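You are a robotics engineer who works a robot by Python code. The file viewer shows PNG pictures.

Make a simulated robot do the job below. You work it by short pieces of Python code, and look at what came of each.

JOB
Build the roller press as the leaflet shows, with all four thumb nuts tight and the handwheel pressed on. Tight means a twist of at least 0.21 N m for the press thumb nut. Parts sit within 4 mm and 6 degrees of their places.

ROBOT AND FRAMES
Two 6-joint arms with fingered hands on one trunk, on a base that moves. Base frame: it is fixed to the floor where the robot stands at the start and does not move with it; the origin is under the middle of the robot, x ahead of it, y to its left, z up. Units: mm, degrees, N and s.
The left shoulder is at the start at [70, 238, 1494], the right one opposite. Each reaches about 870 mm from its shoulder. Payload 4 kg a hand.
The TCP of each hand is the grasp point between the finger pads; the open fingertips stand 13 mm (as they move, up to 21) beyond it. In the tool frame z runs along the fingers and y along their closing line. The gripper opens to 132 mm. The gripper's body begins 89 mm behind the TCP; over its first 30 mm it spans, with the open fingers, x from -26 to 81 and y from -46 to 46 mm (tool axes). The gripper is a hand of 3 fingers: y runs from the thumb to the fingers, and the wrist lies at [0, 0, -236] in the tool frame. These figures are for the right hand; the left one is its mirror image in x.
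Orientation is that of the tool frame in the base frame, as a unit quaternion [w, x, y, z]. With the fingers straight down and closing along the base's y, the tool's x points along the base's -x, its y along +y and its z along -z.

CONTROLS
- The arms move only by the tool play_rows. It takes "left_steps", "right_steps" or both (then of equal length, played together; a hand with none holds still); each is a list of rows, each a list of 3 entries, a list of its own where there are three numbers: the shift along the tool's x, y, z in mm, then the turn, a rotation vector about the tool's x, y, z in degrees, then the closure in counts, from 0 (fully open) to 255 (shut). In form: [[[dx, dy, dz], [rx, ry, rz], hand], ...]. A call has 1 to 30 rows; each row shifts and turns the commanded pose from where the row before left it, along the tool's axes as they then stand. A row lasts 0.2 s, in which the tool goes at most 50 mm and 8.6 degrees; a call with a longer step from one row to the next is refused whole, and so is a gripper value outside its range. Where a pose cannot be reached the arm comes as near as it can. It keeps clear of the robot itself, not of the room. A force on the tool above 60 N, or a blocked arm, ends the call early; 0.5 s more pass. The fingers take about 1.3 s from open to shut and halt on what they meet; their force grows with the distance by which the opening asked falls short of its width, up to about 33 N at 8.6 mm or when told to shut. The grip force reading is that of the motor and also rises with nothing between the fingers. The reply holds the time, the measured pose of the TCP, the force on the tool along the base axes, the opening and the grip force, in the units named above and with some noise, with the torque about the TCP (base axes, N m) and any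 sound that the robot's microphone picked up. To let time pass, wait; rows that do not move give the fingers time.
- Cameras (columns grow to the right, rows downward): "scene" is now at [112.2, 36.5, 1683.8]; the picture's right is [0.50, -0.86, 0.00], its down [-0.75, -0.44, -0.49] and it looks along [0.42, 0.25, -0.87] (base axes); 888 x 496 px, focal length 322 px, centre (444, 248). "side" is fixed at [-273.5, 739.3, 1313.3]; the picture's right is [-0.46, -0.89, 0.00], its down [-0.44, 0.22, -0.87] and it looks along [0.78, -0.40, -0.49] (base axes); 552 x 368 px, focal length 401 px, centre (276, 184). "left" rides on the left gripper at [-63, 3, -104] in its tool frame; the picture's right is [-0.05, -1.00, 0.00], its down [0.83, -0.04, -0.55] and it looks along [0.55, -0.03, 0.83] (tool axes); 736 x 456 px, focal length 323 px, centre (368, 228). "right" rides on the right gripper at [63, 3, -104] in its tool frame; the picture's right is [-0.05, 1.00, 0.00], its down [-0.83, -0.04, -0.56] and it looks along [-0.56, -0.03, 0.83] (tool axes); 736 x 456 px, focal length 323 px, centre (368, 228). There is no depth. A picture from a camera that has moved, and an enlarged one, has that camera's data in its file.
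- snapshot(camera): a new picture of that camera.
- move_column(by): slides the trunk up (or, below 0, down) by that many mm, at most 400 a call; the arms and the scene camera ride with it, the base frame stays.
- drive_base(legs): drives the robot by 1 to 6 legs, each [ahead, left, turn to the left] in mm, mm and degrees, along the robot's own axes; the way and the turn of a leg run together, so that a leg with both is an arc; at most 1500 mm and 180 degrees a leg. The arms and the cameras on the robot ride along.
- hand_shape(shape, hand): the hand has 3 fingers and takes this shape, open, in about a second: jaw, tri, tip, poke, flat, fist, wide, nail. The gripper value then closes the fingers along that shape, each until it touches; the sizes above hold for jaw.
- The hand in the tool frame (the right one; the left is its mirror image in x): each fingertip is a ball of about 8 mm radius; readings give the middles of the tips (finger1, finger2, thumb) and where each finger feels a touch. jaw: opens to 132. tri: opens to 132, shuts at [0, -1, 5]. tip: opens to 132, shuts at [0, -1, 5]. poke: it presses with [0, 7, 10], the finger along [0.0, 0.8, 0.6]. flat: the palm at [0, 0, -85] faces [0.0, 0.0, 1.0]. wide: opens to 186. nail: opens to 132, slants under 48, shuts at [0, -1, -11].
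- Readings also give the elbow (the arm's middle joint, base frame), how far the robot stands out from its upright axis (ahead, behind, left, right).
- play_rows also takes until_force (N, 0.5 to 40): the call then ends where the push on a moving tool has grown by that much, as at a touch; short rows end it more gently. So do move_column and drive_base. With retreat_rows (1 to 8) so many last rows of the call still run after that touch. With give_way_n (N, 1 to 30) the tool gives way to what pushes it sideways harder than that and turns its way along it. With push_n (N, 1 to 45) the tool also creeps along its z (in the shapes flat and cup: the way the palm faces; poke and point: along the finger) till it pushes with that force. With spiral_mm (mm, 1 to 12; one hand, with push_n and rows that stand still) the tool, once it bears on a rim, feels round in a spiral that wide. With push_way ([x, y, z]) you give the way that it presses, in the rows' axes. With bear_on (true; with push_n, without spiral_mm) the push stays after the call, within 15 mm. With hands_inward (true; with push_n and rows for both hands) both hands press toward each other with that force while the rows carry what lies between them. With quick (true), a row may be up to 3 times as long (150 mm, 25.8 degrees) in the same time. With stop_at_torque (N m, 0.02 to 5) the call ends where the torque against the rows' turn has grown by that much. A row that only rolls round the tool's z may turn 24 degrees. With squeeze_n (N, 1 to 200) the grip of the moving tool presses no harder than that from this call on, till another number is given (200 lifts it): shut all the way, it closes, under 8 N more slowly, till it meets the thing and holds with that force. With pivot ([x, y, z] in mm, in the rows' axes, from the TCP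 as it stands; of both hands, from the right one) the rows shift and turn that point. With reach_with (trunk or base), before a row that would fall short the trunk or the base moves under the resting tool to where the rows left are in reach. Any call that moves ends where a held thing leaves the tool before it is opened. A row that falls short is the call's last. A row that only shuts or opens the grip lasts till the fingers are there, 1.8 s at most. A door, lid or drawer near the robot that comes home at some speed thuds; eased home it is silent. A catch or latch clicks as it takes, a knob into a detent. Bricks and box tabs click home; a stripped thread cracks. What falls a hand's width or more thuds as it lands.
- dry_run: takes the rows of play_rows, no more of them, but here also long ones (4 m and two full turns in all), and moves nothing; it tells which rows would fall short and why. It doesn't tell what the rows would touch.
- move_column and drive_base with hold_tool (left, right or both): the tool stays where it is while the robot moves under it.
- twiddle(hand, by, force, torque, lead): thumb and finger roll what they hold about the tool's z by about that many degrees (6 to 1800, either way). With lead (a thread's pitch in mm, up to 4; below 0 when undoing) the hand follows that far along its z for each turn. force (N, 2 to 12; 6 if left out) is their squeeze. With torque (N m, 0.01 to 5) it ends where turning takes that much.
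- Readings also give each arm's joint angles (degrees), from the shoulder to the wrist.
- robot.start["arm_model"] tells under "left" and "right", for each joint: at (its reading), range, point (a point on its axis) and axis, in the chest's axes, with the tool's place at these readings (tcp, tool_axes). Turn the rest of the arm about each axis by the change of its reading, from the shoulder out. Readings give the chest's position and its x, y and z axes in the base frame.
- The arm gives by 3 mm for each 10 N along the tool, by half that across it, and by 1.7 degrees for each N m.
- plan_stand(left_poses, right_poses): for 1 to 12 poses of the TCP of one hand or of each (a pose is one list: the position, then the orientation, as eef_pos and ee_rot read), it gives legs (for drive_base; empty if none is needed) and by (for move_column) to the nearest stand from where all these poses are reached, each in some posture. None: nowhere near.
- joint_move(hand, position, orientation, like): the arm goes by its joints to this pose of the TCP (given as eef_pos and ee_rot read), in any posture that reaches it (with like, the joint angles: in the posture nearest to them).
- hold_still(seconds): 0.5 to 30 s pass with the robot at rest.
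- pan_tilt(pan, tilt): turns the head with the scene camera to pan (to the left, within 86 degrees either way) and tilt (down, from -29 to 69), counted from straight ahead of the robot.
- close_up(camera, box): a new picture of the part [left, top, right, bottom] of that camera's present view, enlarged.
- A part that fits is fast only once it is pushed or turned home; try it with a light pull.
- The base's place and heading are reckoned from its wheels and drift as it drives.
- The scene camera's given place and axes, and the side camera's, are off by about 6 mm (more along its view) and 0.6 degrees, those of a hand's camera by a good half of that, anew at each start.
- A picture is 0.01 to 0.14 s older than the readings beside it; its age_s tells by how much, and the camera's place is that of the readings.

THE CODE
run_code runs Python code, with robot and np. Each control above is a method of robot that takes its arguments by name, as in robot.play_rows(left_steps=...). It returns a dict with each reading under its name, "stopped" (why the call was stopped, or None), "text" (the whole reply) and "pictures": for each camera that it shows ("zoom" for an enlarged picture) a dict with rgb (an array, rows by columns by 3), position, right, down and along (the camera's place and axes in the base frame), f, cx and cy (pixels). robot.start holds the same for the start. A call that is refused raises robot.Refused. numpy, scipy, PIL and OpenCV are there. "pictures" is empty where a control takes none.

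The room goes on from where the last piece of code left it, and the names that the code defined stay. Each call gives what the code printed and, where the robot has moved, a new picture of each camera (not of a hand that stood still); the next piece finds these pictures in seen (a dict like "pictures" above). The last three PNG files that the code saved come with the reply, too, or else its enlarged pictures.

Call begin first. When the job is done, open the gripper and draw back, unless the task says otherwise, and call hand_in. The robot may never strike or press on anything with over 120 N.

Request:
begin()

```text
The code runs in /workdir/runs/start0.
t: 0.0
left_eef_pos: [371.0, 490.5, 1088.1]
left_ee_rot: [-0.001, -0.001, 1.0, 0.0]
left_wrist_force: [1.1, -0.1, 0.4]
left_ft_torque: [0.0, -0.02, -0.01]
left_width: 131.9
left_grip_force: 0.0
left_shape: jaw
left_fingertips: [[-12.5, 74.6, 5.6], [11.7, 73.6, 5.7], [0.0, -75.3, 3.8]]
left_joint angles: [-22.1, 80.3, 0.0, 107.5, -106.0, 71.8, -71.9]
left_elbow: [75.9, 551.6, 1434.7]
right_eef_pos: [432.9, -237.2, 901.5]
right_ee_rot: [-0.002, 0.0, 1.0, -0.001]
right_wrist_force: [0.1, 0.4, 0.5]
right_ft_torque: [-0.04, -0.01, 0.02]
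right_width: 132.1
right_grip_force: 0.0
right_shape: jaw
right_fingertips: [[11.8, 73.6, 4.8], [-11.5, 73.9, 4.7], [0.6, -74.8, 3.9]]
right_joint angles: [2.9, 0.0, 0.0, 85.9, 0.0, -88.8, -90.0]
right_elbow: [116.8, -239.7, 1175.2]
trunk travel left (down, up): [-940.0, 0.0]
robot x, y, heading: [2.2, -3.8, -0.1]
stands out: [470.0, 235.0, 622.0, 322.0]
chest position: [2.8, 1.7, 1494.1]
chest axes: [[1.0, 0.0, -0.0017], [0.0, 1.0, -0.0011], [0.0017, 0.0011, 1.0]]
head pan, tilt: [30.2, 60.7]
at 0 s; pictures: scene, right, left, side
```

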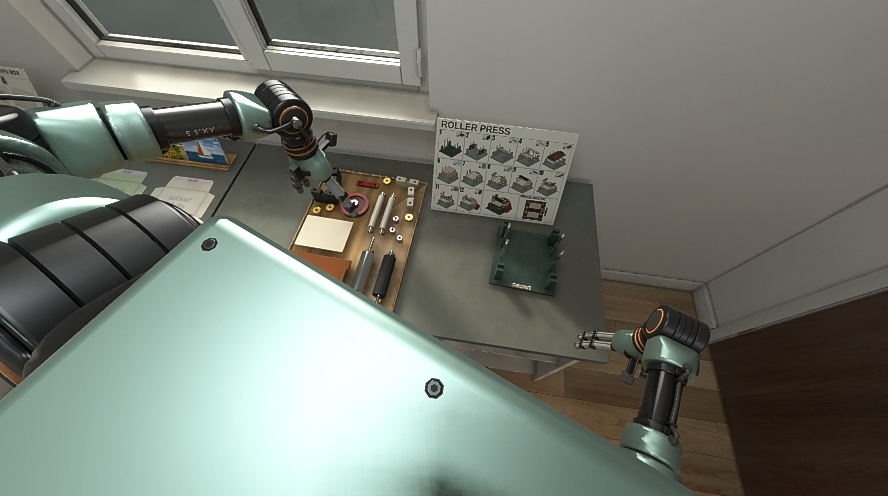

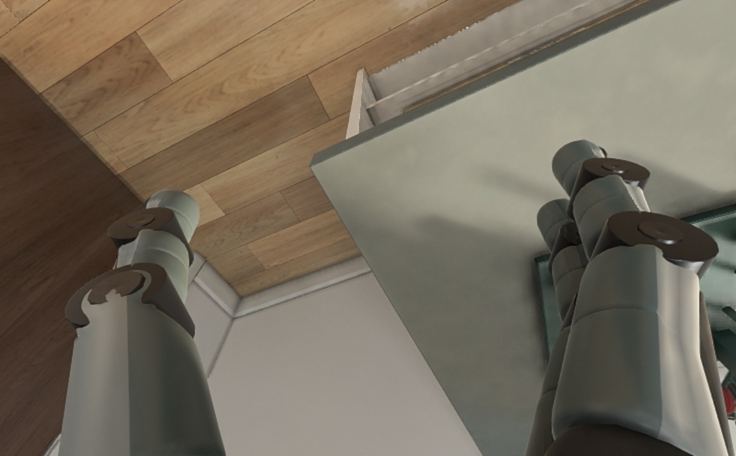

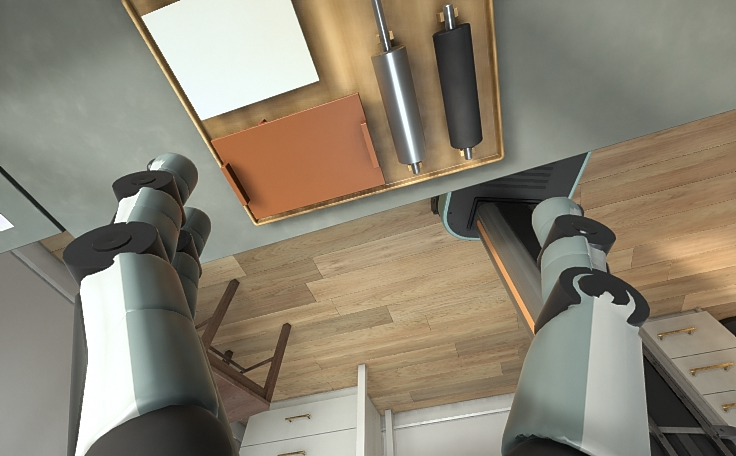

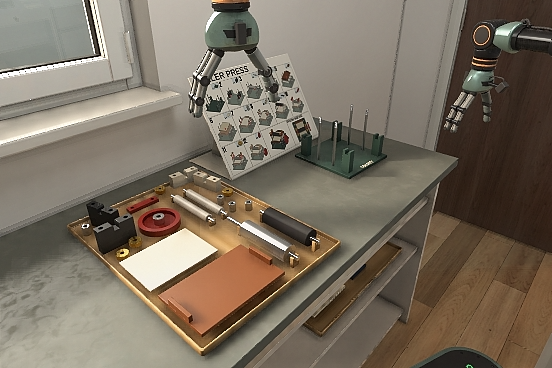

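```python
r=robot.close_up(camera="scene", box=[425,110,590,230])
from PIL import Image
def sv(r,name,cam='zoom'):
    Image.fromarray(r['pictures'][cam]['rgb']).save(name)
sv(r,'a.png'); print(r['text'])
r=robot.close_up(camera="scene", box=[280,160,440,310]); sv(r,'b.png')
r=robot.close_up(camera="scene", box=[470,210,590,305]); sv(r,'c.png')
print(robot.start['arm_model'])
```

```text
4.13 times; it has an f, cx and cy of its own
{'left': {'at': [-22.07, 80.34, 0.0, 107.46, -105.97, 71.81, -71.85], 'range': [[-66.0, 170.0], [-23.0, 147.0], [0.0, 0.0], [2.0, 144.0], [-164.0, 164.0], [-115.0, 115.0], [-172.0, 172.0]], 'point': [[67.5, 166.2, 0.7], [67.5, 236.0, 0.8], [61.5, 330.8, -14.0], [75.1, 552.0, -59.9], [172.9, 550.4, -99.0], [366.7, 487.0, -165.7], [366.8, 487.0, -220.7]], 'axis': [[0.0, -1.0, -0.0011], [0.9274, 0.0004, -0.3742], [0.0, 0.0, 0.0], [-0.3689, -0.1668, -0.9144], [-0.9035, 0.2954, 0.3105], [0.3114, 0.9503, 0.002], [-0.0023, -0.0013, 1.0]], 'slides': [False, False, False, False, False, False, False], 'tcp': [367.2, 487.3, -402.0], 'tool_axes': [[-1.0, 0.0, -0.0023], [0.0, 1.0, 0.0013], [0.0023, 0.0013, -1.0]]}, 'right': {'at': [2.91, 0.02, 0.0, 85.88, 0.03, -88.75, -90.0], 'range': [[-66.0, 170.0], [-23.0, 147.0], [0.0, 0.0], [2.0, 144.0], [-164.0, 164.0], [-115.0, 115.0], [-172.0, 172.0]], 'point': [[67.5, -169.6, 0.4], [67.5, -239.4, 0.3], [72.5, -239.3, -95.8], [114.2, -239.1, -318.3], [214.5, -239.1, -350.1], [429.0, -239.1, -354.3], [429.1, -239.1, -409.3]], 'axis': [[0.0, -1.0, -0.0011], [-0.9986, 0.0001, -0.0524], [0.0, 0.0, 0.0], [0.0, -1.0, -0.0007], [0.9998, 0.0, -0.0195], [0.0, -1.0, -0.0012], [0.0023, 0.0012, -1.0]], 'slides': [False, False, False, False, False, False, False], 'tcp': [429.5, -238.8, -590.7], 'tool_axes': [[-1.0, 0.0, -0.0023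], [0.0, 1.0, 0.0012], [0.0023, 0.0012, -1.0]]}}
at 0 s; pictures: a.png, b.png, c.png
```

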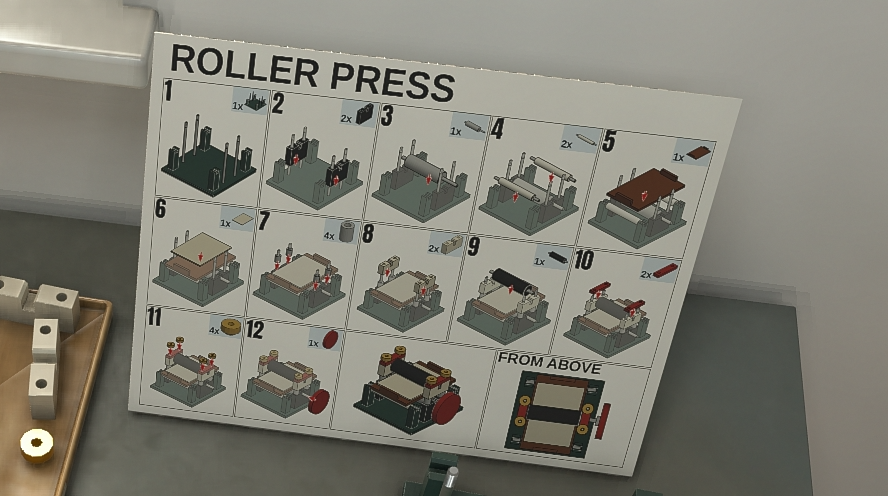

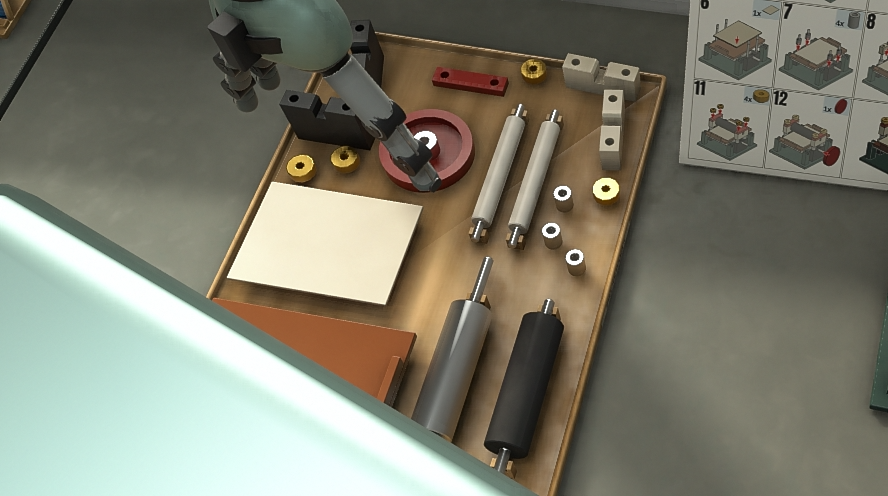

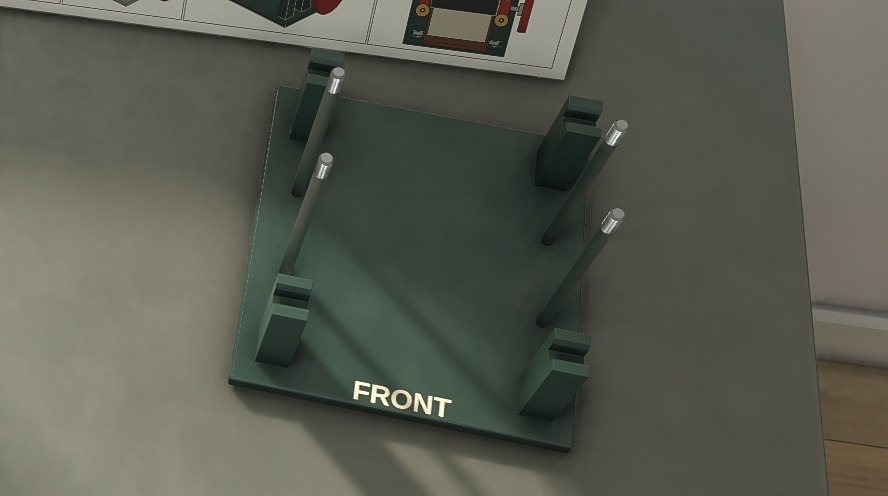

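```python
import cv2
def cu(cam,box,name):
    r=robot.close_up(camera=cam, box=box); sv(r,name); return r['pictures']['zoom']
cu('scene',[435,125,520,172],'a.png');cu('scene',[500,130,585,177],'b.png');cu('scene',[432,155,517,202],'c.png')
```

```text
at 0 s; pictures: a.png, b.png, c.png
```

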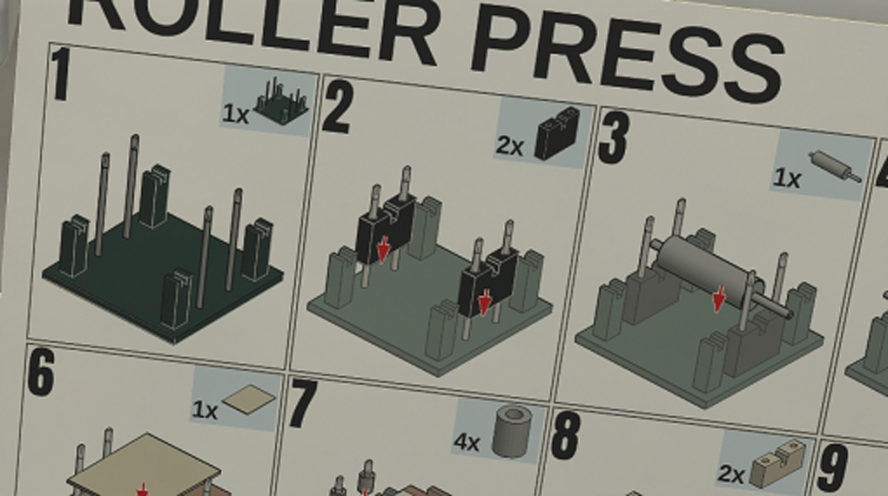

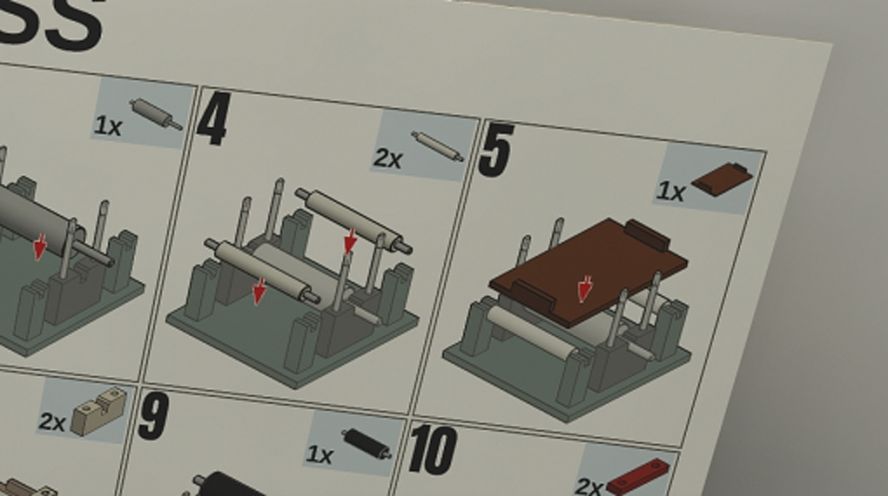

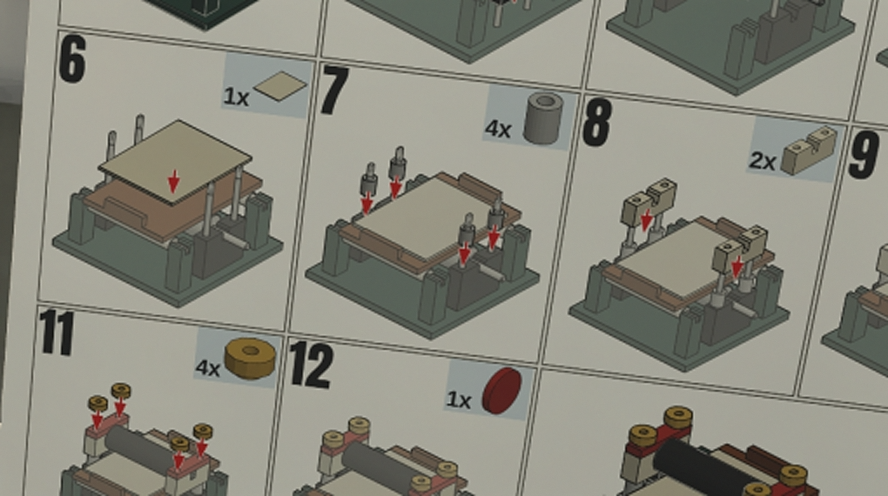

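```python
cu('scene',[490,160,575,207],'a.png');cu('scene',[428,178,513,225],'b.png');cu('scene',[480,182,565,229],'c.png')
```

```text
at 0 s; pictures: a.png, b.png, c.png
```

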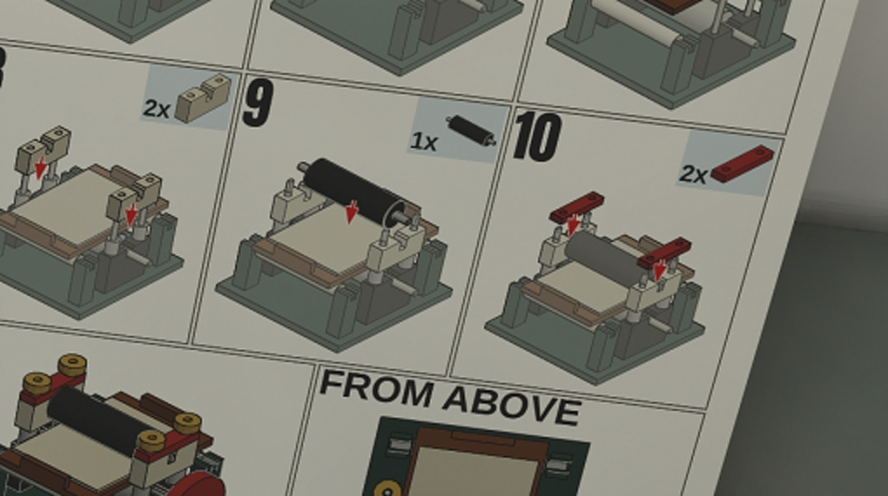

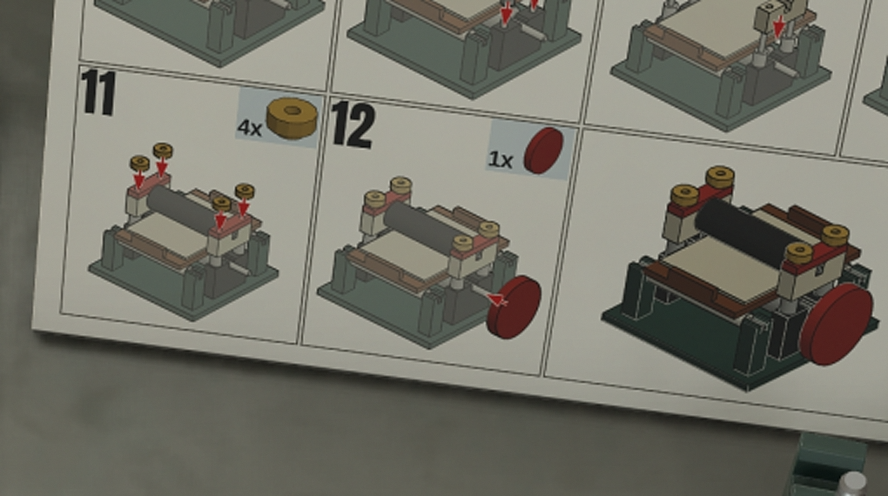

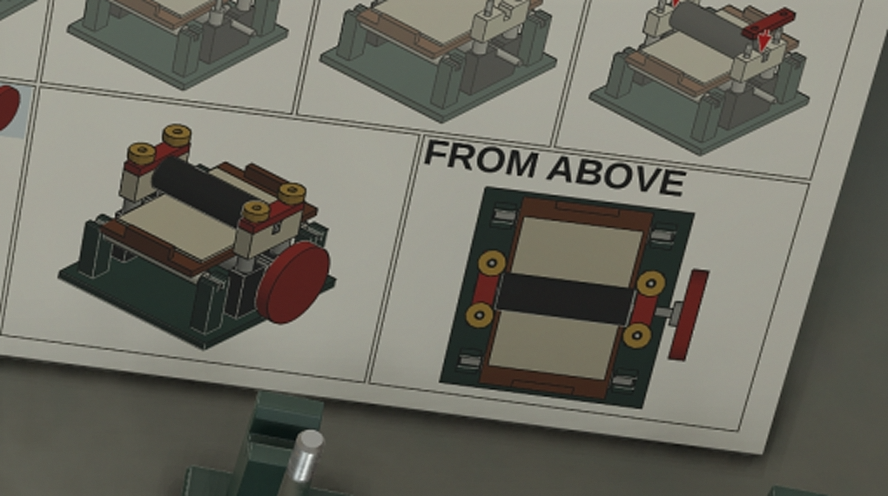

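```python
import time
cu('side',[55,150,215,270],'a.png');cu('side',[150,180,350,360],'b.png');cu('left',[120,0,520,240],'c.png')
print(robot.start.keys())
for k,v in robot.start['pictures'].items(): print(k,{a:b for a,b in v.items() if a!='rgb'})
```

```text
dict_keys(['stopped', 'text', 't', 'left_eef_pos', 'left_ee_rot', 'left_wrist_force', 'left_ft_torque', 'left_width', 'left_grip_force', 'left_shape', 'left_fingertips', 'left_joint angles', 'left_elbow', 'right_eef_pos', 'right_ee_rot', 'right_wrist_force', 'right_ft_torque', 'right_width', 'right_grip_force', 'right_shape', 'right_fingertips', 'right_joint angles', 'right_elbow', 'trunk travel left (down, up)', 'robot x, y, heading', 'stands out', 'chest position', 'chest axes', 'head pan, tilt', 'pictures', 'arm_model'])
scene {'position': array([ 112.2,   36.5, 1683.8]), 'right': array([ 5.034e-01, -8.641e-01,  1.000e-04]), 'down': array([-0.7541, -0.4393, -0.4882]), 'along': array([ 0.4219,  0.2457, -0.8727]), 'f': 322.0, 'cx': 444.0, 'cy': 248.0, 'age_s': 0.09}
right {'position': array([ 370. , -233.3, 1006.9]), 'right': array([ 0.0527,  0.9986, -0.0017]), 'down': array([ 0.8317, -0.0429,  0.5536]), 'along': array([ 0.5527, -0.0306, -0.8329]), 'f': 322.6, 'cx': 368.0, 'cy': 228.0, 'age_s': 0.085}
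left {'position': array([ 432.9,  492.1, 1192.4]), 'right': array([ 5.250e-02, -9.986e-01,  6.000e-04]), 'down': array([-0.8299, -0.0432,  0.5563]), 'along': array([-0.5555, -0.0296, -0.831 ]), 'f': 322.6, 'cx': 368.0, 'cy': 228.0, 'age_s': 0.089}
side {'position': array([-273.5,  739.3, 1313.3]), 'right': array([-0.4552, -0.8904,  0.    ]), 'down': array([-0.4376,  0.2237, -0.8709]), 'along': array([ 0.7754, -0.3965, -0.4915]), 'f': 401.4, 'cx': 276.0, 'cy': 184.0, 'age_s': 0.092}
at 0 s; pictures: a.png, b.png, c.png
```

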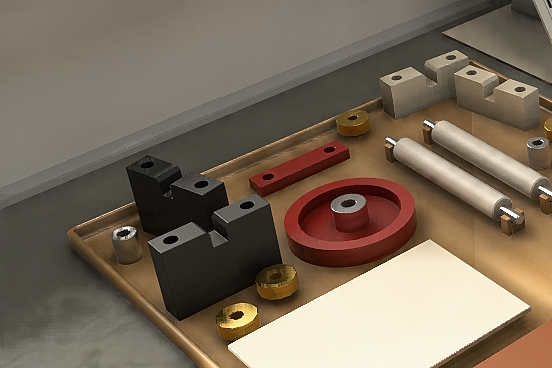

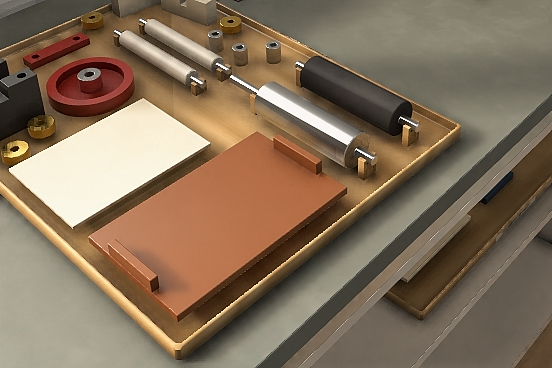

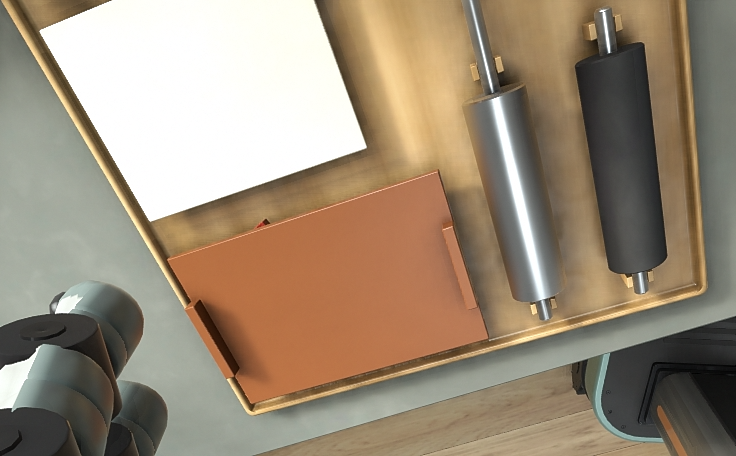

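```python
from scipy.spatial.transform import Rotation as Rot
from PIL import ImageDraw
np.set_printoptions(precision=2,suppress=True,linewidth=150)
def A(*x): return np.array(x,float)
def ray(p,u,v):
    d=np.array(p['along'])+np.array(p['right'])*(u-p['cx'])/p['f']+np.array(p['down'])*(v-p['cy'])/p['f']
    return np.array(p['position'],float),d/np.linalg.norm(d)
def onz(p,u,v,z):
    o,d=ray(p,u,v); return o+d*(z-o[2])/d[2]
def proj(p,P):
    q=np.array(P,float)-np.array(p['position']); z=q@np.array(p['along'])
    return np.stack([p['cx']+p['f']*(q@np.array(p['right']))/z,p['cy']+p['f']*(q@np.array(p['down']))/z],-1)
def tri(*obs):
    M=np.zeros((3,3));b=np.zeros(3);rs=[]
    for p,u,v in obs:
        o,d=ray(p,u,v);m=np.eye(3)-np.outer(d,d);M+=m;b+=m@o;rs.append((o,m))
    P=np.linalg.solve(M,b)
    return P,np.array([np.linalg.norm(m@(P-o)) for o,m in rs])
S0=robot.start['pictures']
sb=cu('scene',[280,160,440,310],'a.png'); sc=cu('scene',[470,210,590,305],'a.png')
da=cu('side',[55,150,215,270],'a.png');db=cu('side',[150,180,350,360],'a.png');lc=cu('left',[120,0,520,240],'a.png')
dc=cu('side',[280,95,400,185],'a.png')
print('sheet corner',tri((sb,422,206),(db,143,99)))
print('sheet corner2',tri((sb,386,303),(db,210,143),(lc,366,148)))
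print('sheet corner3',tri((sb,228,277),(db,74,226),(lc,150,221)))
print('bed corner',tri((sb,416,334),(db,256,131),(lc,438,171)))
print('tray corner',tri((db,459,126),(lc,703,291)))
print('tray corner',tri((db,178,352),(lc,249,412)))
print('wheel hub',tri((sb,425,141),(da,349,203)))
print('nut',tri((sb,533,68),(da,353,117)))
```

```text
sheet corner (array([471.61, 591.32, 791.69]), array([6.09, 6.09]))
sheet corner2 (array([365.64, 549.41, 792.64]), array([7.82, 4.9 , 4.98]))
sheet corner3 (array([311.93, 696.75, 791.06]), array([10.  ,  4.66,  6.6 ]))
bed corner (array([354.6 , 503.28, 797.63]), array([5.64, 3.67, 4.06]))
tray corner (array([279.59, 303.41, 780.86]), array([0.35, 0.35]))
tray corner (array([151.89, 651.8 , 774.19]), array([0.21, 0.21]))
wheel hub (array([533.95, 633.51, 799.82]), array([5.83, 5.83]))
nut (array([674.89, 598.85, 792.36]), array([5.53, 5.53]))
at 0 s; pictures: a.png
```

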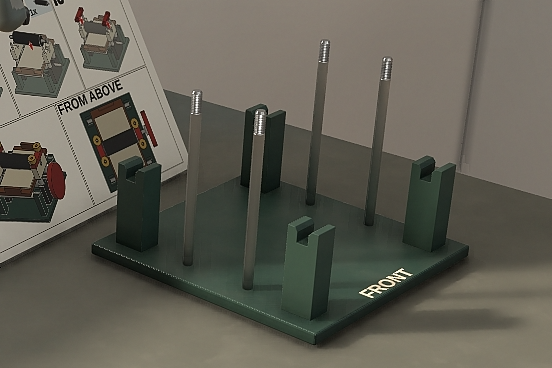

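```python
for n,a,b in [('LB',(337,73),(196,92)),('LF',(326,158),(261,112)),('RB',(621,125),(325,41)),('RF',(617,214),(387,59)),
  ('cFL',(230,378),(316,334)),('cFR',(571,446),(468,246)),('cBL',(278,86),(92,244))]:
    print(n,tri((sc,*a),(dc,*b)))
for n,a in [('tblFR',(607,364)),('tblBR',(593,183)),('tblF',(436,338)),('leafL',(431,208)),('leafR',(553,225))]:
    print(n,onz(S0['scene'],*a,768))
print(onz(S0['right'],311,165,768),onz(S0['right'],676,2,768),onz(S0['left'],735,109,768),onz(S0['left'],215,260,768))
```

```text
LB (array([643.48, 129.49, 915.65]), array([2.03, 2.03]))
LF (array([590.67, 111.69, 915.84]), array([2.56, 2.56]))
RB (array([689.39, -15.53, 916.76]), array([1.45, 1.45]))
RF (array([636.89, -32.66, 915.97]), array([1.54, 1.54]))
cFL (array([510.5 , 110.6 , 782.99]), array([3.06, 3.06]))
cFR (array([570.81, -74.38, 783.34]), array([2.32, 2.32]))
cBL (array([707.87, 173.82, 781.37]), array([2.86, 2.86]))
tblFR [ 465.99 -269.17  768.  ]
tblBR [1066.99  -40.95  768.  ]
tblF [292.45 167.53 768.  ]
leafL [670.72 414.47 768.  ]
leafR [818.53  19.64 768.  ]
[ 466.75 -283.75  768.  ] [373.98 -47.07 768.  ] [355.18  20.9  768.  ] [ 70.5  732.56 768.  ]
at 0 s; pictures: none, as the robot has not moved
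```

```python
lib=r'''
import numpy as np, cv2, time
from scipy.spatial.transform import Rotation as Rot
from scipy.optimize import least_squares
from PIL import Image, ImageDraw
def q2R(q): return Rot.from_quat([q[1],q[2],q[3],q[0]]).as_matrix()
def R2q(R):
    q=Rot.from_matrix(R).as_quat(); return [float(q[3]),float(q[0]),float(q[1]),float(q[2])]
def Rz(a): return Rot.from_euler('z',a,degrees=True).as_matrix()
def Rx(a): return Rot.from_euler('x',a,degrees=True).as_matrix()
def Ry(a): return Rot.from_euler('y',a,degrees=True).as_matrix()
R0=np.diag([-1.,1,-1])
def Rd(yaw): return Rz(yaw)@R0
def upd(r):
    for k,v in r.items():
        if k not in('pictures',): ST[k]=v
    return r
def pose(h): return np.array(ST[h+'_eef_pos'],float),q2R(ST[h+'_ee_rot'])
def yawof(R): return np.degrees(np.arctan2(-R[1,0],-R[0,0]))
def show(h,r=None):
    p,R=pose(h)
    print(h,'t',ST['t'],'p',p,'yaw %.1f'%yawof(R),'z',np.round(R[:,2],3),'F',ST[h+'_wrist_force'],'T',ST[h+'_ft_torque'],'w',ST[h+'_width'],'gf',ST[h+'_grip_force'],'stop',ST['stopped'])
def mkrows(p0,Ra,p1,Rb,g,step=40,astep=7,n=None):
    rv=Rot.from_matrix(Ra.T@Rb).as_rotvec()
    if n is None: n=int(max(1,np.ceil(np.linalg.norm(p1-p0)/step),np.ceil(np.degrees(np.linalg.norm(rv))/astep)))
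    rows=[];R=Ra.copy()
    for i in range(n):
        d=R.T@((p1-p0)/n); rows.append([[float(x) for x in d],[float(x) for x in np.degrees(rv/n)],int(g)])
        R=R@Rot.from_rotvec(rv/n).as_matrix()
    return rows
def play(h,rows,**kw):
    r=upd(robot.play_rows(**{h+'_steps':rows},**kw)); G[h]=rows[-1][2]
    LOG.append(r['text']); return r
def notes(r):
    std=('t:','left_','right_','trunk travel','robot x','stands out','chest ','head pan')
    s=[l for l in r['text'].split('\n') if not l.startswith(std) and l.strip()]
    if s: print('  >>',' | '.join(s))
def move(h,p=None,R=None,g=None,step=40,astep=7,dp=None,quiet=False,**kw):
    p0,Ra=pose(h)
    p=p0 if p is None else np.array(p,float)
    if dp is not None: p=p+np.array(dp,float)
    R=Ra if R is None else R
    rows=mkrows(p0,Ra,p,R,G[h] if g is None else g,step,astep)
    while rows:
        r=play(h,rows[:30],**kw); rows=rows[30:]; notes(r)
        if r['stopped']: break
    if not quiet: show(h)
    return r
def dry(h,p,R=None):
    p0,Ra=pose(h); R=Ra if R is None else R
    rows=mkrows(p0,Ra,np.array(p,float),R,G[h],60,12)[:30]
    r=robot.dry_run(**{h+'_steps':rows}); return r['text']
def grip(h,g,n=1,**kw):
    r=play(h,[[[0,0,0],[0,0,0],int(g)]]*n,**kw); notes(r); show(h); return r
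def still(s=0.5):
    return upd(robot.hold_still(seconds=s))
AM=robot.start['arm_model']
def fk(h,q,pts=False):
    m=AM[h]; T=np.eye(4); P=[]
    for i in range(7):
        P.append(T[:3,:3]@np.array(m['point'][i])+T[:3,3])
        if i==2: continue
        a=np.array(m['axis'][i]);a=a/np.linalg.norm(a);Ri=Rot.from_rotvec(a*np.radians(q[i]-m['at'][i])).as_matrix()
        Ti=np.eye(4);Ti[:3,:3]=Ri;Ti[:3,3]=np.array(m['point'][i])-Ri@np.array(m['point'][i]);T=T@Ti
    p=T[:3,:3]@np.array(m['tcp'])+T[:3,3]; R=T[:3,:3]@np.array(m['tool_axes']).T
    return (p,R,np.array(P)) if pts else (p,R)
def ik(h,p,R,q0):
    m=AM[h]; idx=[0,1,3,4,5,6]; rg=np.array(m['range'])[idx]
    def f(x):
        q=np.zeros(7);q[idx]=x;a,b=fk(h,q)
        return np.r_[a-p,200*Rot.from_matrix(b.T@R).as_rotvec()]
    s=least_squares(f,np.clip(np.array(q0,float)[idx],rg[:,0]+.1,rg[:,1]-.1),bounds=(rg[:,0],rg[:,1]),max_nfev=60)
    q=np.zeros(7);q[idx]=s.x; return q,np.linalg.norm(s.fun)
def ikw(h,p,R,stand,q0):
    # stand: x,y,heading,chest z
    C=Rz(stand[2]); return ik(h,C.T@(np.array(p)-np.array([stand[0],stand[1],stand[3]])),C.T@R,q0)
'''
open('lib.py','w').write(lib)
ST={};G={'left':0,'right':0};LOG=[]
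exec(lib); upd(robot.start)
print(fk('right',ST['right_joint angles']),fk('left',ST['left_joint angles']))
for h in ['left']:
  for dz in [-150,-300,-450]:
    for x,y in [(400,238),(550,238),(620,238),(680,238),(550,0),(550,100),(550,400),(350,0)]:
        q,e=ik(h,A(x,y,dz-100),Rd(180),[3,0,0,86,0,-88,90]); print(dz-100,x,y,q.round(0),round(e,1))
```

```text
(array([ 429.29, -238.71, -590.65]), array([[-1., -0.,  0.],
       [-0.,  1.,  0.],
       [-0.,  0., -1.]])) (array([ 367.  ,  486.94, -402.27]), array([[-1.,  0.,  0.],
       [ 0.,  1.,  0.],
       [-0.,  0., -1.]]))
-250 400 238 [  11.   44.    0.  137.   67. -115.  -47.] 61.7
-250 550 238 [  30.   11.    0.  103.   22. -115.  -82.] 80.4
-250 620 238 [  57.    0.    0.   60.    0. -115.  -90.] 40.5
-250 680 238 [  67.    0.    0.   44.    0. -111.  -90.] 0.0
-250 550 0 [  66.  -23.    0.   39.   -4. -115.  -69.] 64.4
-250 550 100 [  35.  -23.    0.   92.  -23. -115.  -91.] 62.9
-250 550 400 [  33.   36.    0.   94.   42. -115.  -85.] 44.9
-250 350 0 [  -8.  -23.    0.  139.   13. -115.  -89.] 164.3
-400 400 238 [  -2.    2.    0.  123.    2. -115.  -89.] 27.6
-400 550 238 [  29.    0.    0.   85.    0. -114.  -90.] 0.0
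-400 620 238 [  43.    0.    0.   62.    0. -105.  -90.] 0.0
-400 680 238 [ 63.   0.   0.  24.   0. -87. -90.] 0.0
-400 550 0 [  40.  -23.    0.   60.  -11. -106.  -77.] 35.0
-400 550 100 [  30.  -20.    0.   79.  -18. -110.  -86.] 0.0
-400 550 400 [  31.   23.    0.   77.   21. -109.  -95.] 0.0
-400 350 0 [  -2.  -23.    0.  113.   -0. -115.  -90.] 108.0
-550 400 238 [ -3.   0.   0.  99.   0. -97. -90.] 0.0
-550 550 238 [ 26.   0.   0.  62.   0. -88. -90.] 0.0
-550 620 238 [ 49.   0.   0.  22.   0. -71. -90.] 0.0
-550 680 238 [ 56.   0.   0.  11.   0. -60. -90.] 35.0
-550 550 0 [ 38. -23.   0.  35. -18. -77. -71.] 3.5
-550 550 100 [ 29. -15.   0.  55. -13. -85. -81.] 0.0
-550 550 400 [  30.   18.    0.   51.   15.  -83. -101.] 0.0
-550 350 0 [ -3. -23.   0.  89.  -9. -93. -90.] 73.2
at 0 s; pictures: none, as the robot has not moved
```

```python
cu('side',[300,180,552,368],'a.png');cu('left',[400,120,660,280],'b.png');cu('right',[290,0,690,250],'c.png')
for z in (100,150,200):
    print(z,[onz(S0['side'],*a,z) for a in [(412,367),(440,352),(465,347),(495,356),(508,367)]],[onz(S0['left'],*a,z) for a in [(445,195),(443,225),(478,240),(589,153),(570,198)]])
print(onz(S0['side'],407,322,0),onz(S0['side'],400,318,0),onz(S0['right'],362,69,0),onz(S0['right'],370,75,0))
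for P in [(675,599,790),(640,48,800),(560,760,790)]:
    print(robot.plan_stand(left_poses=[list(P)+R2q(Rd(201))])['text'])
```

```text
100 [array([302.28, -74.8 , 100.  ]), array([ 302.35, -205.63,  100.  ]), array([ 276.86, -301.37,  100.  ]), array([ 202.93, -364.21,  100.  ]), array([ 153.63, -365.58,  100.  ])] [array([-130.77,  167.82,  100.  ]), array([-266.91,  150.6 ,  100.  ]), array([-333.66,   -9.14,  100.  ]), array([  61.23, -308.67,  100.  ]), array([-118.59, -313.71,  100.  ])]
150 [array([278.55, -41.25, 150.  ]), array([ 278.61, -166.69,  150.  ]), array([ 254.18, -258.49,  150.  ]), array([ 183.29, -318.74,  150.  ]), array([ 136.02, -320.05,  150.  ])] [array([-104.97,  182.66,  150.  ]), array([-234.88,  166.23,  150.  ]), array([-298.58,   13.8 ,  150.  ]), array([  78.24, -272.02,  150.  ]), array([ -93.35, -276.82,  150.  ])]
200 [array([254.83,  -7.7 , 200.  ]), array([ 254.88, -127.75,  200.  ]), array([ 231.5, -215.6,  200. ]), array([ 163.66, -273.26,  200.  ]), array([ 118.42, -274.51,  200.  ])] [array([-79.17, 197.51, 200.  ]), array([-202.85,  181.86,  200.  ]), array([-263.49,   36.75,  200.  ]), array([  95.26, -235.36,  200.  ]), array([ -68.1 , -239.94,  200.  ])]
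[ 517.55 -273.9     0.  ] [ 546.98 -262.81    0.  ] [ 499.13 -258.82    0.  ] [ 515.75 -237.03    0.  ]
legs: [[0.0, 150.0, 0.0], [0.0, 0.0, -30.0]]
by: -400.0
legs: [[75.0, -75.0, 0.0], [0.0, 0.0, -15.0]]
by: -200.0
legs: [[-75.0, 300.0, 0.0], [0.0, 0.0, -15.0]]
by: -400.0
at 0 s; pictures: scene, side, a.png, b.png, c.png
```

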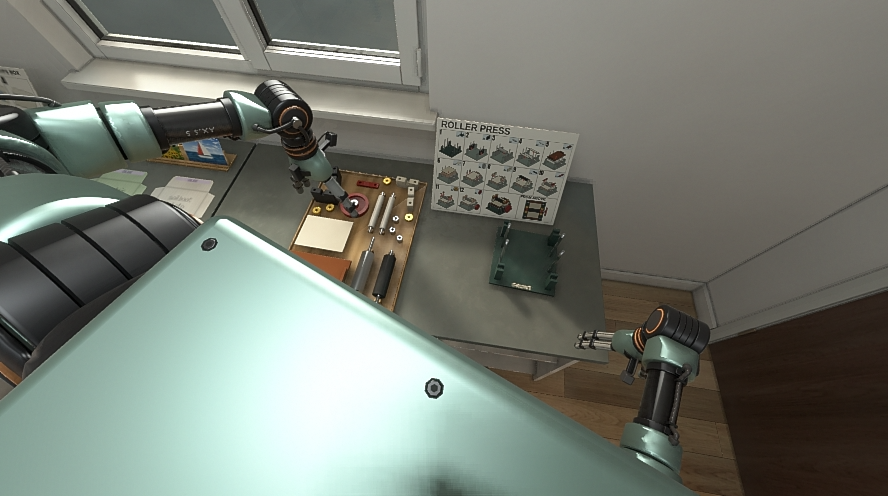

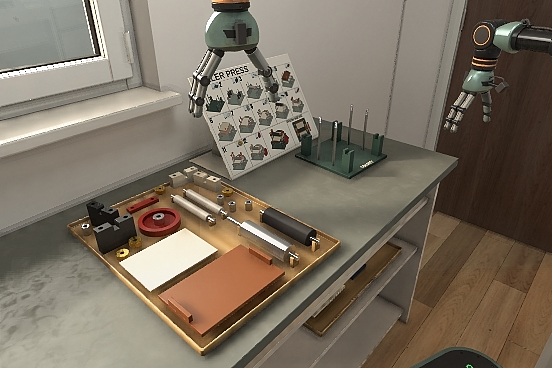

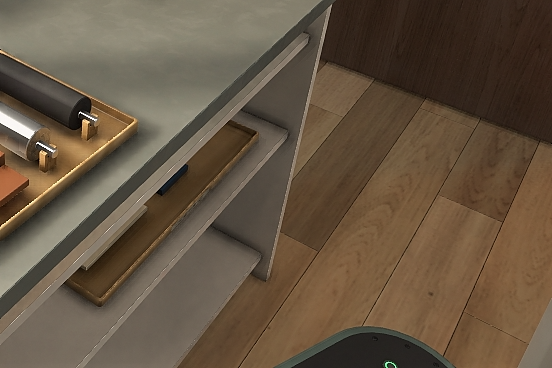

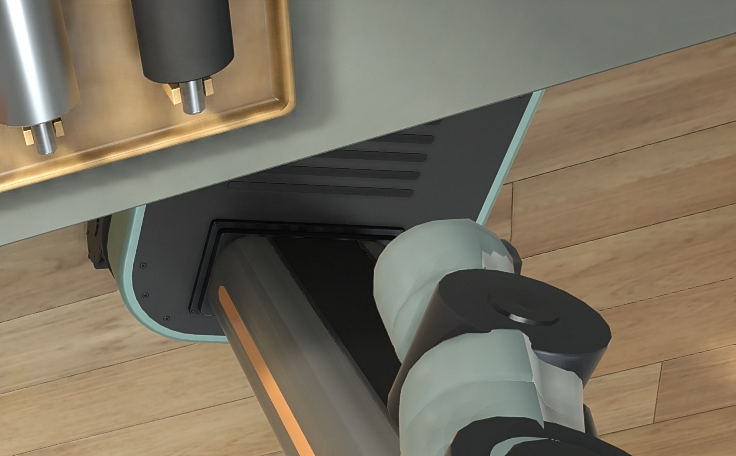

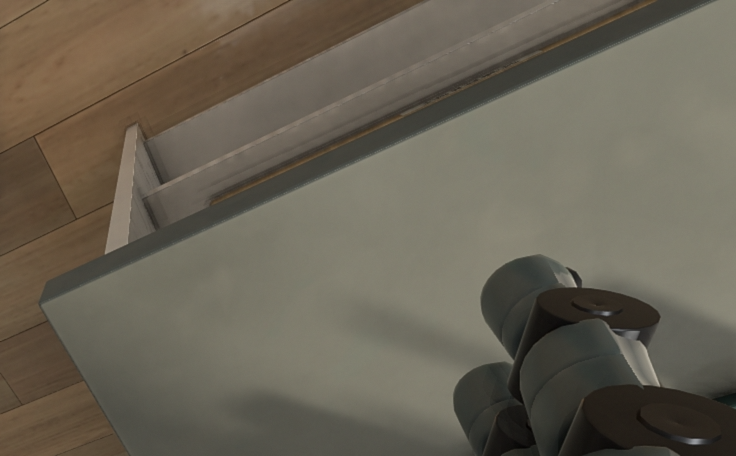

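```python
TA=21.3
def uv(P): return (Rz(-TA)@np.array(P,float))
def xy(u,v,z=0): return Rz(TA)@A(u,v,z)
parts={}
for n,a,z in [('blk1',(218,224),830),('blk2',(175,177),830),('sp4',(125,232),795),('strap',(300,165),785),('wheel',(349,203),800),('nut1',(237,315),787),('nut2',(276,274),787),('nut3',(353,117),787),('up1',(424,66),810),('up2',(497,83),810)]:
    parts[n]=onz(da,*a,z)
for n,a,z in [('sheet',(112,160),788),('bed',(218,223),795),('steel',(311,122),800),('blackr',(357,95),800),('id1',(160,57),795),('id2',(184,44),795),('sp1',(215,33),795),('sp2',(239,48),795),('sp3',(273,45),795),('nut4',(230,20),787)]:
    parts[n]=onz(db,*a,z)
for n,p in parts.items(): print(n,p.round(0),uv(p).round(0))
rods={'LB':A(643.5,129.5,916),'LF':A(590.7,111.7,916),'RB':A(689.4,-15.5,916),'RF':A(636.9,-32.7,916)}
for n,p in rods.items(): print(n,uv(p).round(0))
def reach(P,stand,h='left',R=None):
    best=None
    for cz in (1450,1380,1310,1240,1170):
        q,e=ikw(h,P,Rd(200) if R is None else R,list(stand)+[cz],[30,20,0,70,20,-95,90])
        if e<1:
            m=min(q[1]+23,q[3]-15,115-abs(q[5]),172-abs(q[6]))
            if best is None or m>best[0]: best=(round(m),cz)
    return best
for hd,v in [(-10,20),(-20,40),(-20,90),(-35,90)]:
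    s=xy(55,v); st=(s[0],s[1],hd); print(hd,v,s)
    print({n:reach(p,st) for n,p in parts.items()})
    print({n:(reach(p+A(0,0,80),st),reach(p-A(0,0,80),st)) for n,p in rods.items()})
```

```text
blk1 [493. 723. 830.] [722. 494. 830.]
blk2 [569. 742. 830.] [800. 484. 830.]
sp4 [569. 783. 795.] [814. 523. 795.]
strap [621. 650. 785.] [815. 380. 785.]
wheel [525. 631. 800.] [718. 397. 800.]
nut1 [445. 725. 787.] [678. 514. 787.]
nut2 [479. 694. 787.] [699. 472. 787.]
nut3 [675. 595. 787.] [845. 309. 787.]
up1 [696. 525. 810.] [839. 236. 810.]
up2 [636. 478. 810.] [766. 214. 810.]
sheet [382. 643. 788.] [590. 460. 788.]
bed [247. 583. 795.] [442. 453. 795.]
steel [334. 449. 800.] [475. 297. 800.]
blackr [354. 385. 800.] [470. 230. 800.]
id1 [531. 549. 795.] [694. 319. 795.]
id2 [546. 515. 795.] [695. 282. 795.]
sp1 [553. 473. 795.] [687. 240. 795.]
sp2 [507. 460. 795.] [640. 244. 795.]
sp3 [495. 421. 795.] [614. 213. 795.]
nut4 [587. 441. 787.] [707. 198. 787.]
LB [ 647. -113.  916.]
LF [ 591. -111.  916.]
RB [ 637. -265.  916.]
RF [ 582. -262.  916.]
-10 20 [43.98 38.61  0.  ]
{'blk1': (35, 1240), 'blk2': None, 'sp4': None, 'strap': (16, 1170), 'wheel': (39, 1170), 'nut1': (40, 1240), 'nut2': (43, 1240), 'nut3': (-4, 1170), 'up1': (18, 1170), 'up2': (28, 1310), 'sheet': (48, 1380), 'bed': (61, 1450), 'steel': (58, 1380), 'blackr': (49, 1450), 'id1': (40, 1380), 'id2': (41, 1380), 'sp1': (38, 1380), 'sp2': (43, 1450), 'sp3': (46, 1450), 'nut4': (38, 1380)}
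{'LB': ((13, 1450), (18, 1380)), 'LF': ((8, 1450), (16, 1450)), 'RB': ((6, 1380), (6, 1240)), 'RF': ((2, 1450), (2, 1310))}
-20 40 [36.71 57.25  0.  ]
{'blk1': (29, 1310), 'blk2': (14, 1170), 'sp4': None, 'strap': (30, 1170), 'wheel': (46, 1310), 'nut1': (30, 1310), 'nut2': (34, 1310), 'nut3': (25, 1170), 'up1': (27, 1240), 'up2': (32, 1310), 'sheet': (52, 1380), 'bed': (62, 1450), 'steel': (76, 1380), 'blackr': (57, 1450), 'id1': (56, 1310), 'id2': (49, 1310), 'sp1': (62, 1240), 'sp2': (54, 1310), 'sp3': (51, 1450), 'nut4': (42, 1380)}
{'LB': ((10, 1450), (27, 1450)), 'LF': ((5, 1450), (23, 1450)), 'RB': ((15, 1450), (15, 1310)), 'RF': ((10, 1450), (12, 1380))}
-20 90 [ 18.55 103.83   0.  ]
{'blk1': (42, 1310), 'blk2': (32, 1170), 'sp4': None, 'strap': (28, 1170), 'wheel': (53, 1310), 'nut1': (44, 1310), 'nut2': (45, 1310), 'nut3': (22, 1170), 'up1': (25, 1240), 'up2': (33, 1380), 'sheet': (60, 1380), 'bed': (69, 1450), 'steel': (61, 1380), 'blackr': (50, 1450), 'id1': (48, 1380), 'id2': (47, 1240), 'sp1': (41, 1380), 'sp2': (61, 1240), 'sp3': (47, 1450), 'nut4': (39, 1380)}
{'LB': ((13, 1450), (23, 1380)), 'LF': ((8, 1450), (19, 1450)), 'RB': ((11, 1310), (11, 1170)), 'RF': ((8, 1450), (8, 1310))}
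-35 90 [ 18.55 103.83   0.  ]
{'blk1': (16, 1380), 'blk2': (16, 1240), 'sp4': None, 'strap': (31, 1240), 'wheel': (37, 1380), 'nut1': (10, 1380), 'nut2': (20, 1380), 'nut3': (27, 1240), 'up1': (42, 1240), 'up2': (57, 1310), 'sheet': (36, 1450), 'bed': None, 'steel': (68, 1450), 'blackr': (71, 1380), 'id1': (54, 1380), 'id2': (57, 1380), 'sp1': (62, 1380), 'sp2': (72, 1380), 'sp3': (68, 1380), 'nut4': (66, 1310)}
{'LB': ((10, 1450), (38, 1450)), 'LF': ((6, 1450), (34, 1450)), 'RB': ((20, 1450), (23, 1310)), 'RF': ((14, 1450), (24, 1380))}
at 0 s; pictures: none, as the robot has not moved
```

```python
print(dry('right',[480,-330,1090]))
move('right',[480,-330,1090])
r=upd(robot.drive_base(legs=[[0,128,0],[0,0,-20]])); print(r['text'])
```

```text
right hand would fall short: row 4 (row 4: joint 5 at its end (1 is at the shoulder); short by 10.0 mm and 0.0 degrees; no clear posture reaches the last pose from here; it does with the base 100.0 mm ahead and 0.0 to the left; it does with the tool turned by [15.0, 0.0, 0.0] degrees about the base axes; with reach_with the robot looks for a place from which the rows are in reach)
right fingertips at the last pose, as now bent (base frame): [[466.0, -257.0, 1086.0], [490.0, -257.0, 1086.0], [478.0, -406.0, 1087.0]]
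  >> right hand out of reach, approached as far as the arm can: row 6 (row 6: joint 5 at its end (1 is at the shoulder); short by 8.0 mm and 0.0 degrees) | right joints allow a turn about the tool's z of: [250.0, -80.0]
right t 1.8 p [ 478.7 -326.7 1080.7] yaw -0.0 z [-0. -0. -1.] F [1.4, -0.2, -0.1] T [-0.02, 0.0, -0.02] w 132.1 gf 0.1 stop None
t: 4.7
left_eef_pos: [514.0, 470.3, 1090.3]
left_ee_rot: [-0.001, 0.168, 0.986, -0.001]
left_wrist_force: [1.1, 0.5, 0.1]
left_ft_torque: [-0.01, -0.01, -0.02]
left_width: 131.9
left_grip_force: 0.0
left_shape: jaw
left_fingertips: [[-12.5, 74.6, 5.6], [11.7, 73.6, 5.7], [0.0, -75.3, 3.8]]
left_joint angles: [-22.0, 80.2, 0.0, 107.4, -106.0, 72.0, -72.0]
left_elbow: [259.7, 627.3, 1432.8]
right_eef_pos: [343.5, -334.2, 1079.7]
right_ee_rot: [0.003, 0.17, 0.985, 0.001]
right_wrist_force: [-0.3, 0.1, 1.6]
right_ft_torque: [0.01, -0.02, 0.0]
right_width: 132.1
right_grip_force: 0.0
right_shape: jaw
right_fingertips: [[11.8, 73.6, 4.8], [-11.5, 73.9, 4.7], [0.6, -74.8, 3.9]]
right_joint angles: [14.9, 18.2, 0.0, 101.1, 19.7, -115.1, -86.1]
right_elbow: [54.1, -245.7, 1206.4]
trunk travel left (down, up): [-940.0, 0.0]
robot x, y, heading: [1.4, 132.4, -19.5]
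stands out: [518.0, 270.0, 621.0, 412.0]
chest position: [3.8, 130.5, 1493.6]
chest axes: [[0.9429, -0.333, -0.0021], [0.333, 0.9429, -0.0002], [0.0021, -0.0005, 1.0]]
head pan, tilt: [30.2, 60.7]
at 5 s; pictures: scene, right, left, side
```

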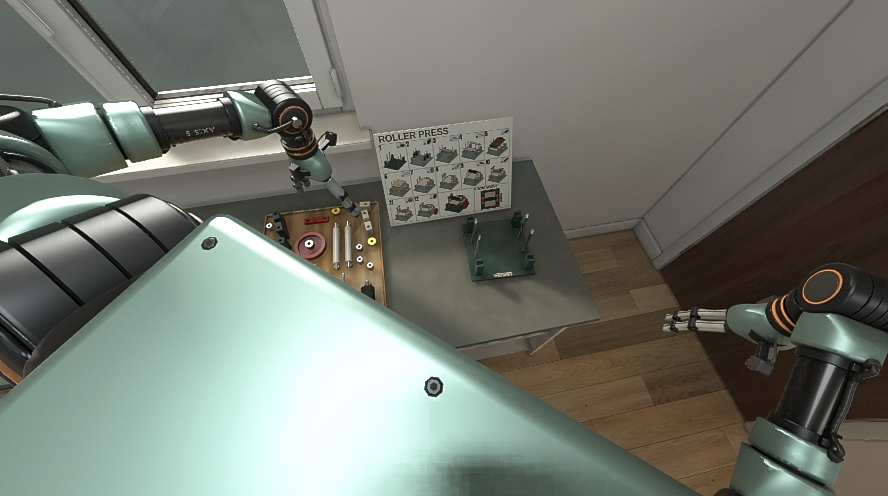

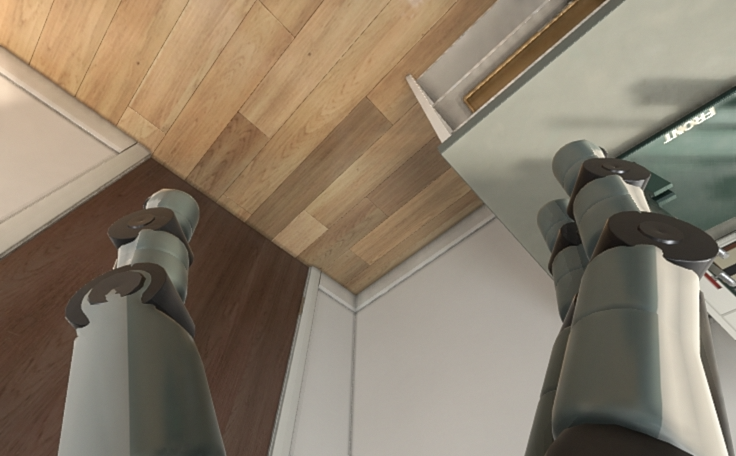

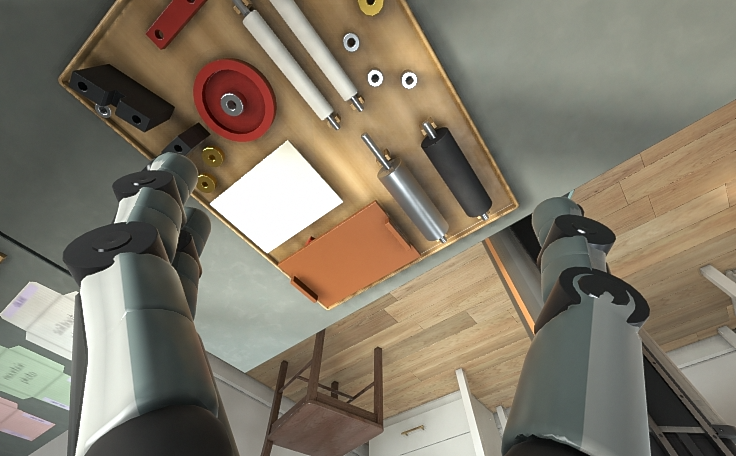

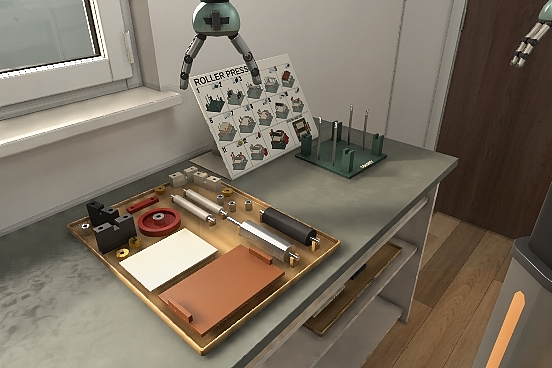

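```python
lib2=r'''
def col(by,**kw):
    r=upd(robot.move_column(by=float(by),**kw)); notes(r); return r
def colto(z,**kw):
    by=z-ST['chest position'][2]
    by=min(by,ST['trunk travel left (down, up)'][1])
    if abs(by)>3: return col(by,**kw)
def meanpose(h,n=3):
    ps=[];qs=[]
    for i in range(n):
        still(0.5); ps.append(ST[h+'_eef_pos']); qs.append(q2R(ST[h+'_ee_rot']))
    return np.mean(ps,0),Rot.from_matrix(np.array(qs)).mean().as_matrix()
def snap(cam):
    r=robot.snapshot(camera=cam); return r['pictures'][cam]
def zoom(cam,box):
    r=robot.close_up(camera=cam,box=[int(round(b)) for b in box]); return r['pictures']['zoom']
def save(p,name): Image.fromarray(p['rgb'] if isinstance(p,dict) else p).save(name)
'''
open('lib.py','a').write(lib2); exec(lib2)
col(-90)
for i in range(4):
    still(0.5); print(ST['left_eef_pos'],ST['left_ee_rot'],ST['chest position'],ST['robot x, y, heading'])
r=robot.snapshot(camera='left'); print(r['text'], r.keys()); print({k:v for k,v in r['pictures']['left'].items() if k!='rgb'})
z=zoom('left',[300,0,484,114]); print({k:v for k,v in z.items() if k!='rgb'},z['rgb'].shape); save(z,'a.png')
print(dry('left',[520,450,940],Rd(20)))
```

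```text
[513.7, 470.0, 999.0] [-0.001, 0.17, 0.986, -0.001] [3.7, 133.0, 1404.5] [1.4, 132.4, -19.4]
[513.1, 469.6, 998.8] [-0.002, 0.169, 0.986, 0.0] [3.5, 133.0, 1404.5] [1.4, 132.4, -19.4]
[513.1, 469.6, 998.6] [-0.002, 0.169, 0.986, 0.0] [3.5, 133.0, 1404.5] [1.4, 132.4, -19.4]
[513.1, 469.6, 998.6] [-0.002, 0.169, 0.986, 0.0] [3.5, 133.0, 1404.5] [1.4, 132.4, -19.4]
taken dict_keys(['stopped', 'text', 'taken', 'pictures'])
{'position': array([ 574.2,  451.2, 1103.2]), 'right': array([-0.28, -0.96,  0.  ]), 'down': array([-0.8 ,  0.23,  0.56]), 'along': array([-0.54,  0.16, -0.83]), 'f': 322.6, 'cx': 368.0, 'cy': 228.0, 'age_s': 0.102}
{'position': array([ 574.2,  451.2, 1103.2]), 'right': array([-0.28, -0.96,  0.  ]), 'down': array([-0.8 ,  0.23,  0.56]), 'along': array([-0.54,  0.16, -0.83]), 'f': 1290.5, 'cx': 272.0, 'cy': 912.0, 'age_s': 0.102} (456, 736, 3)
every row is in reach
left fingertips at the last pose, as now bent (base frame): [[504.0, 524.0, 937.0], [482.0, 516.0, 937.0], [544.0, 380.0, 939.0]]
at 8 s; pictures: scene, right, left, side, a.png
```

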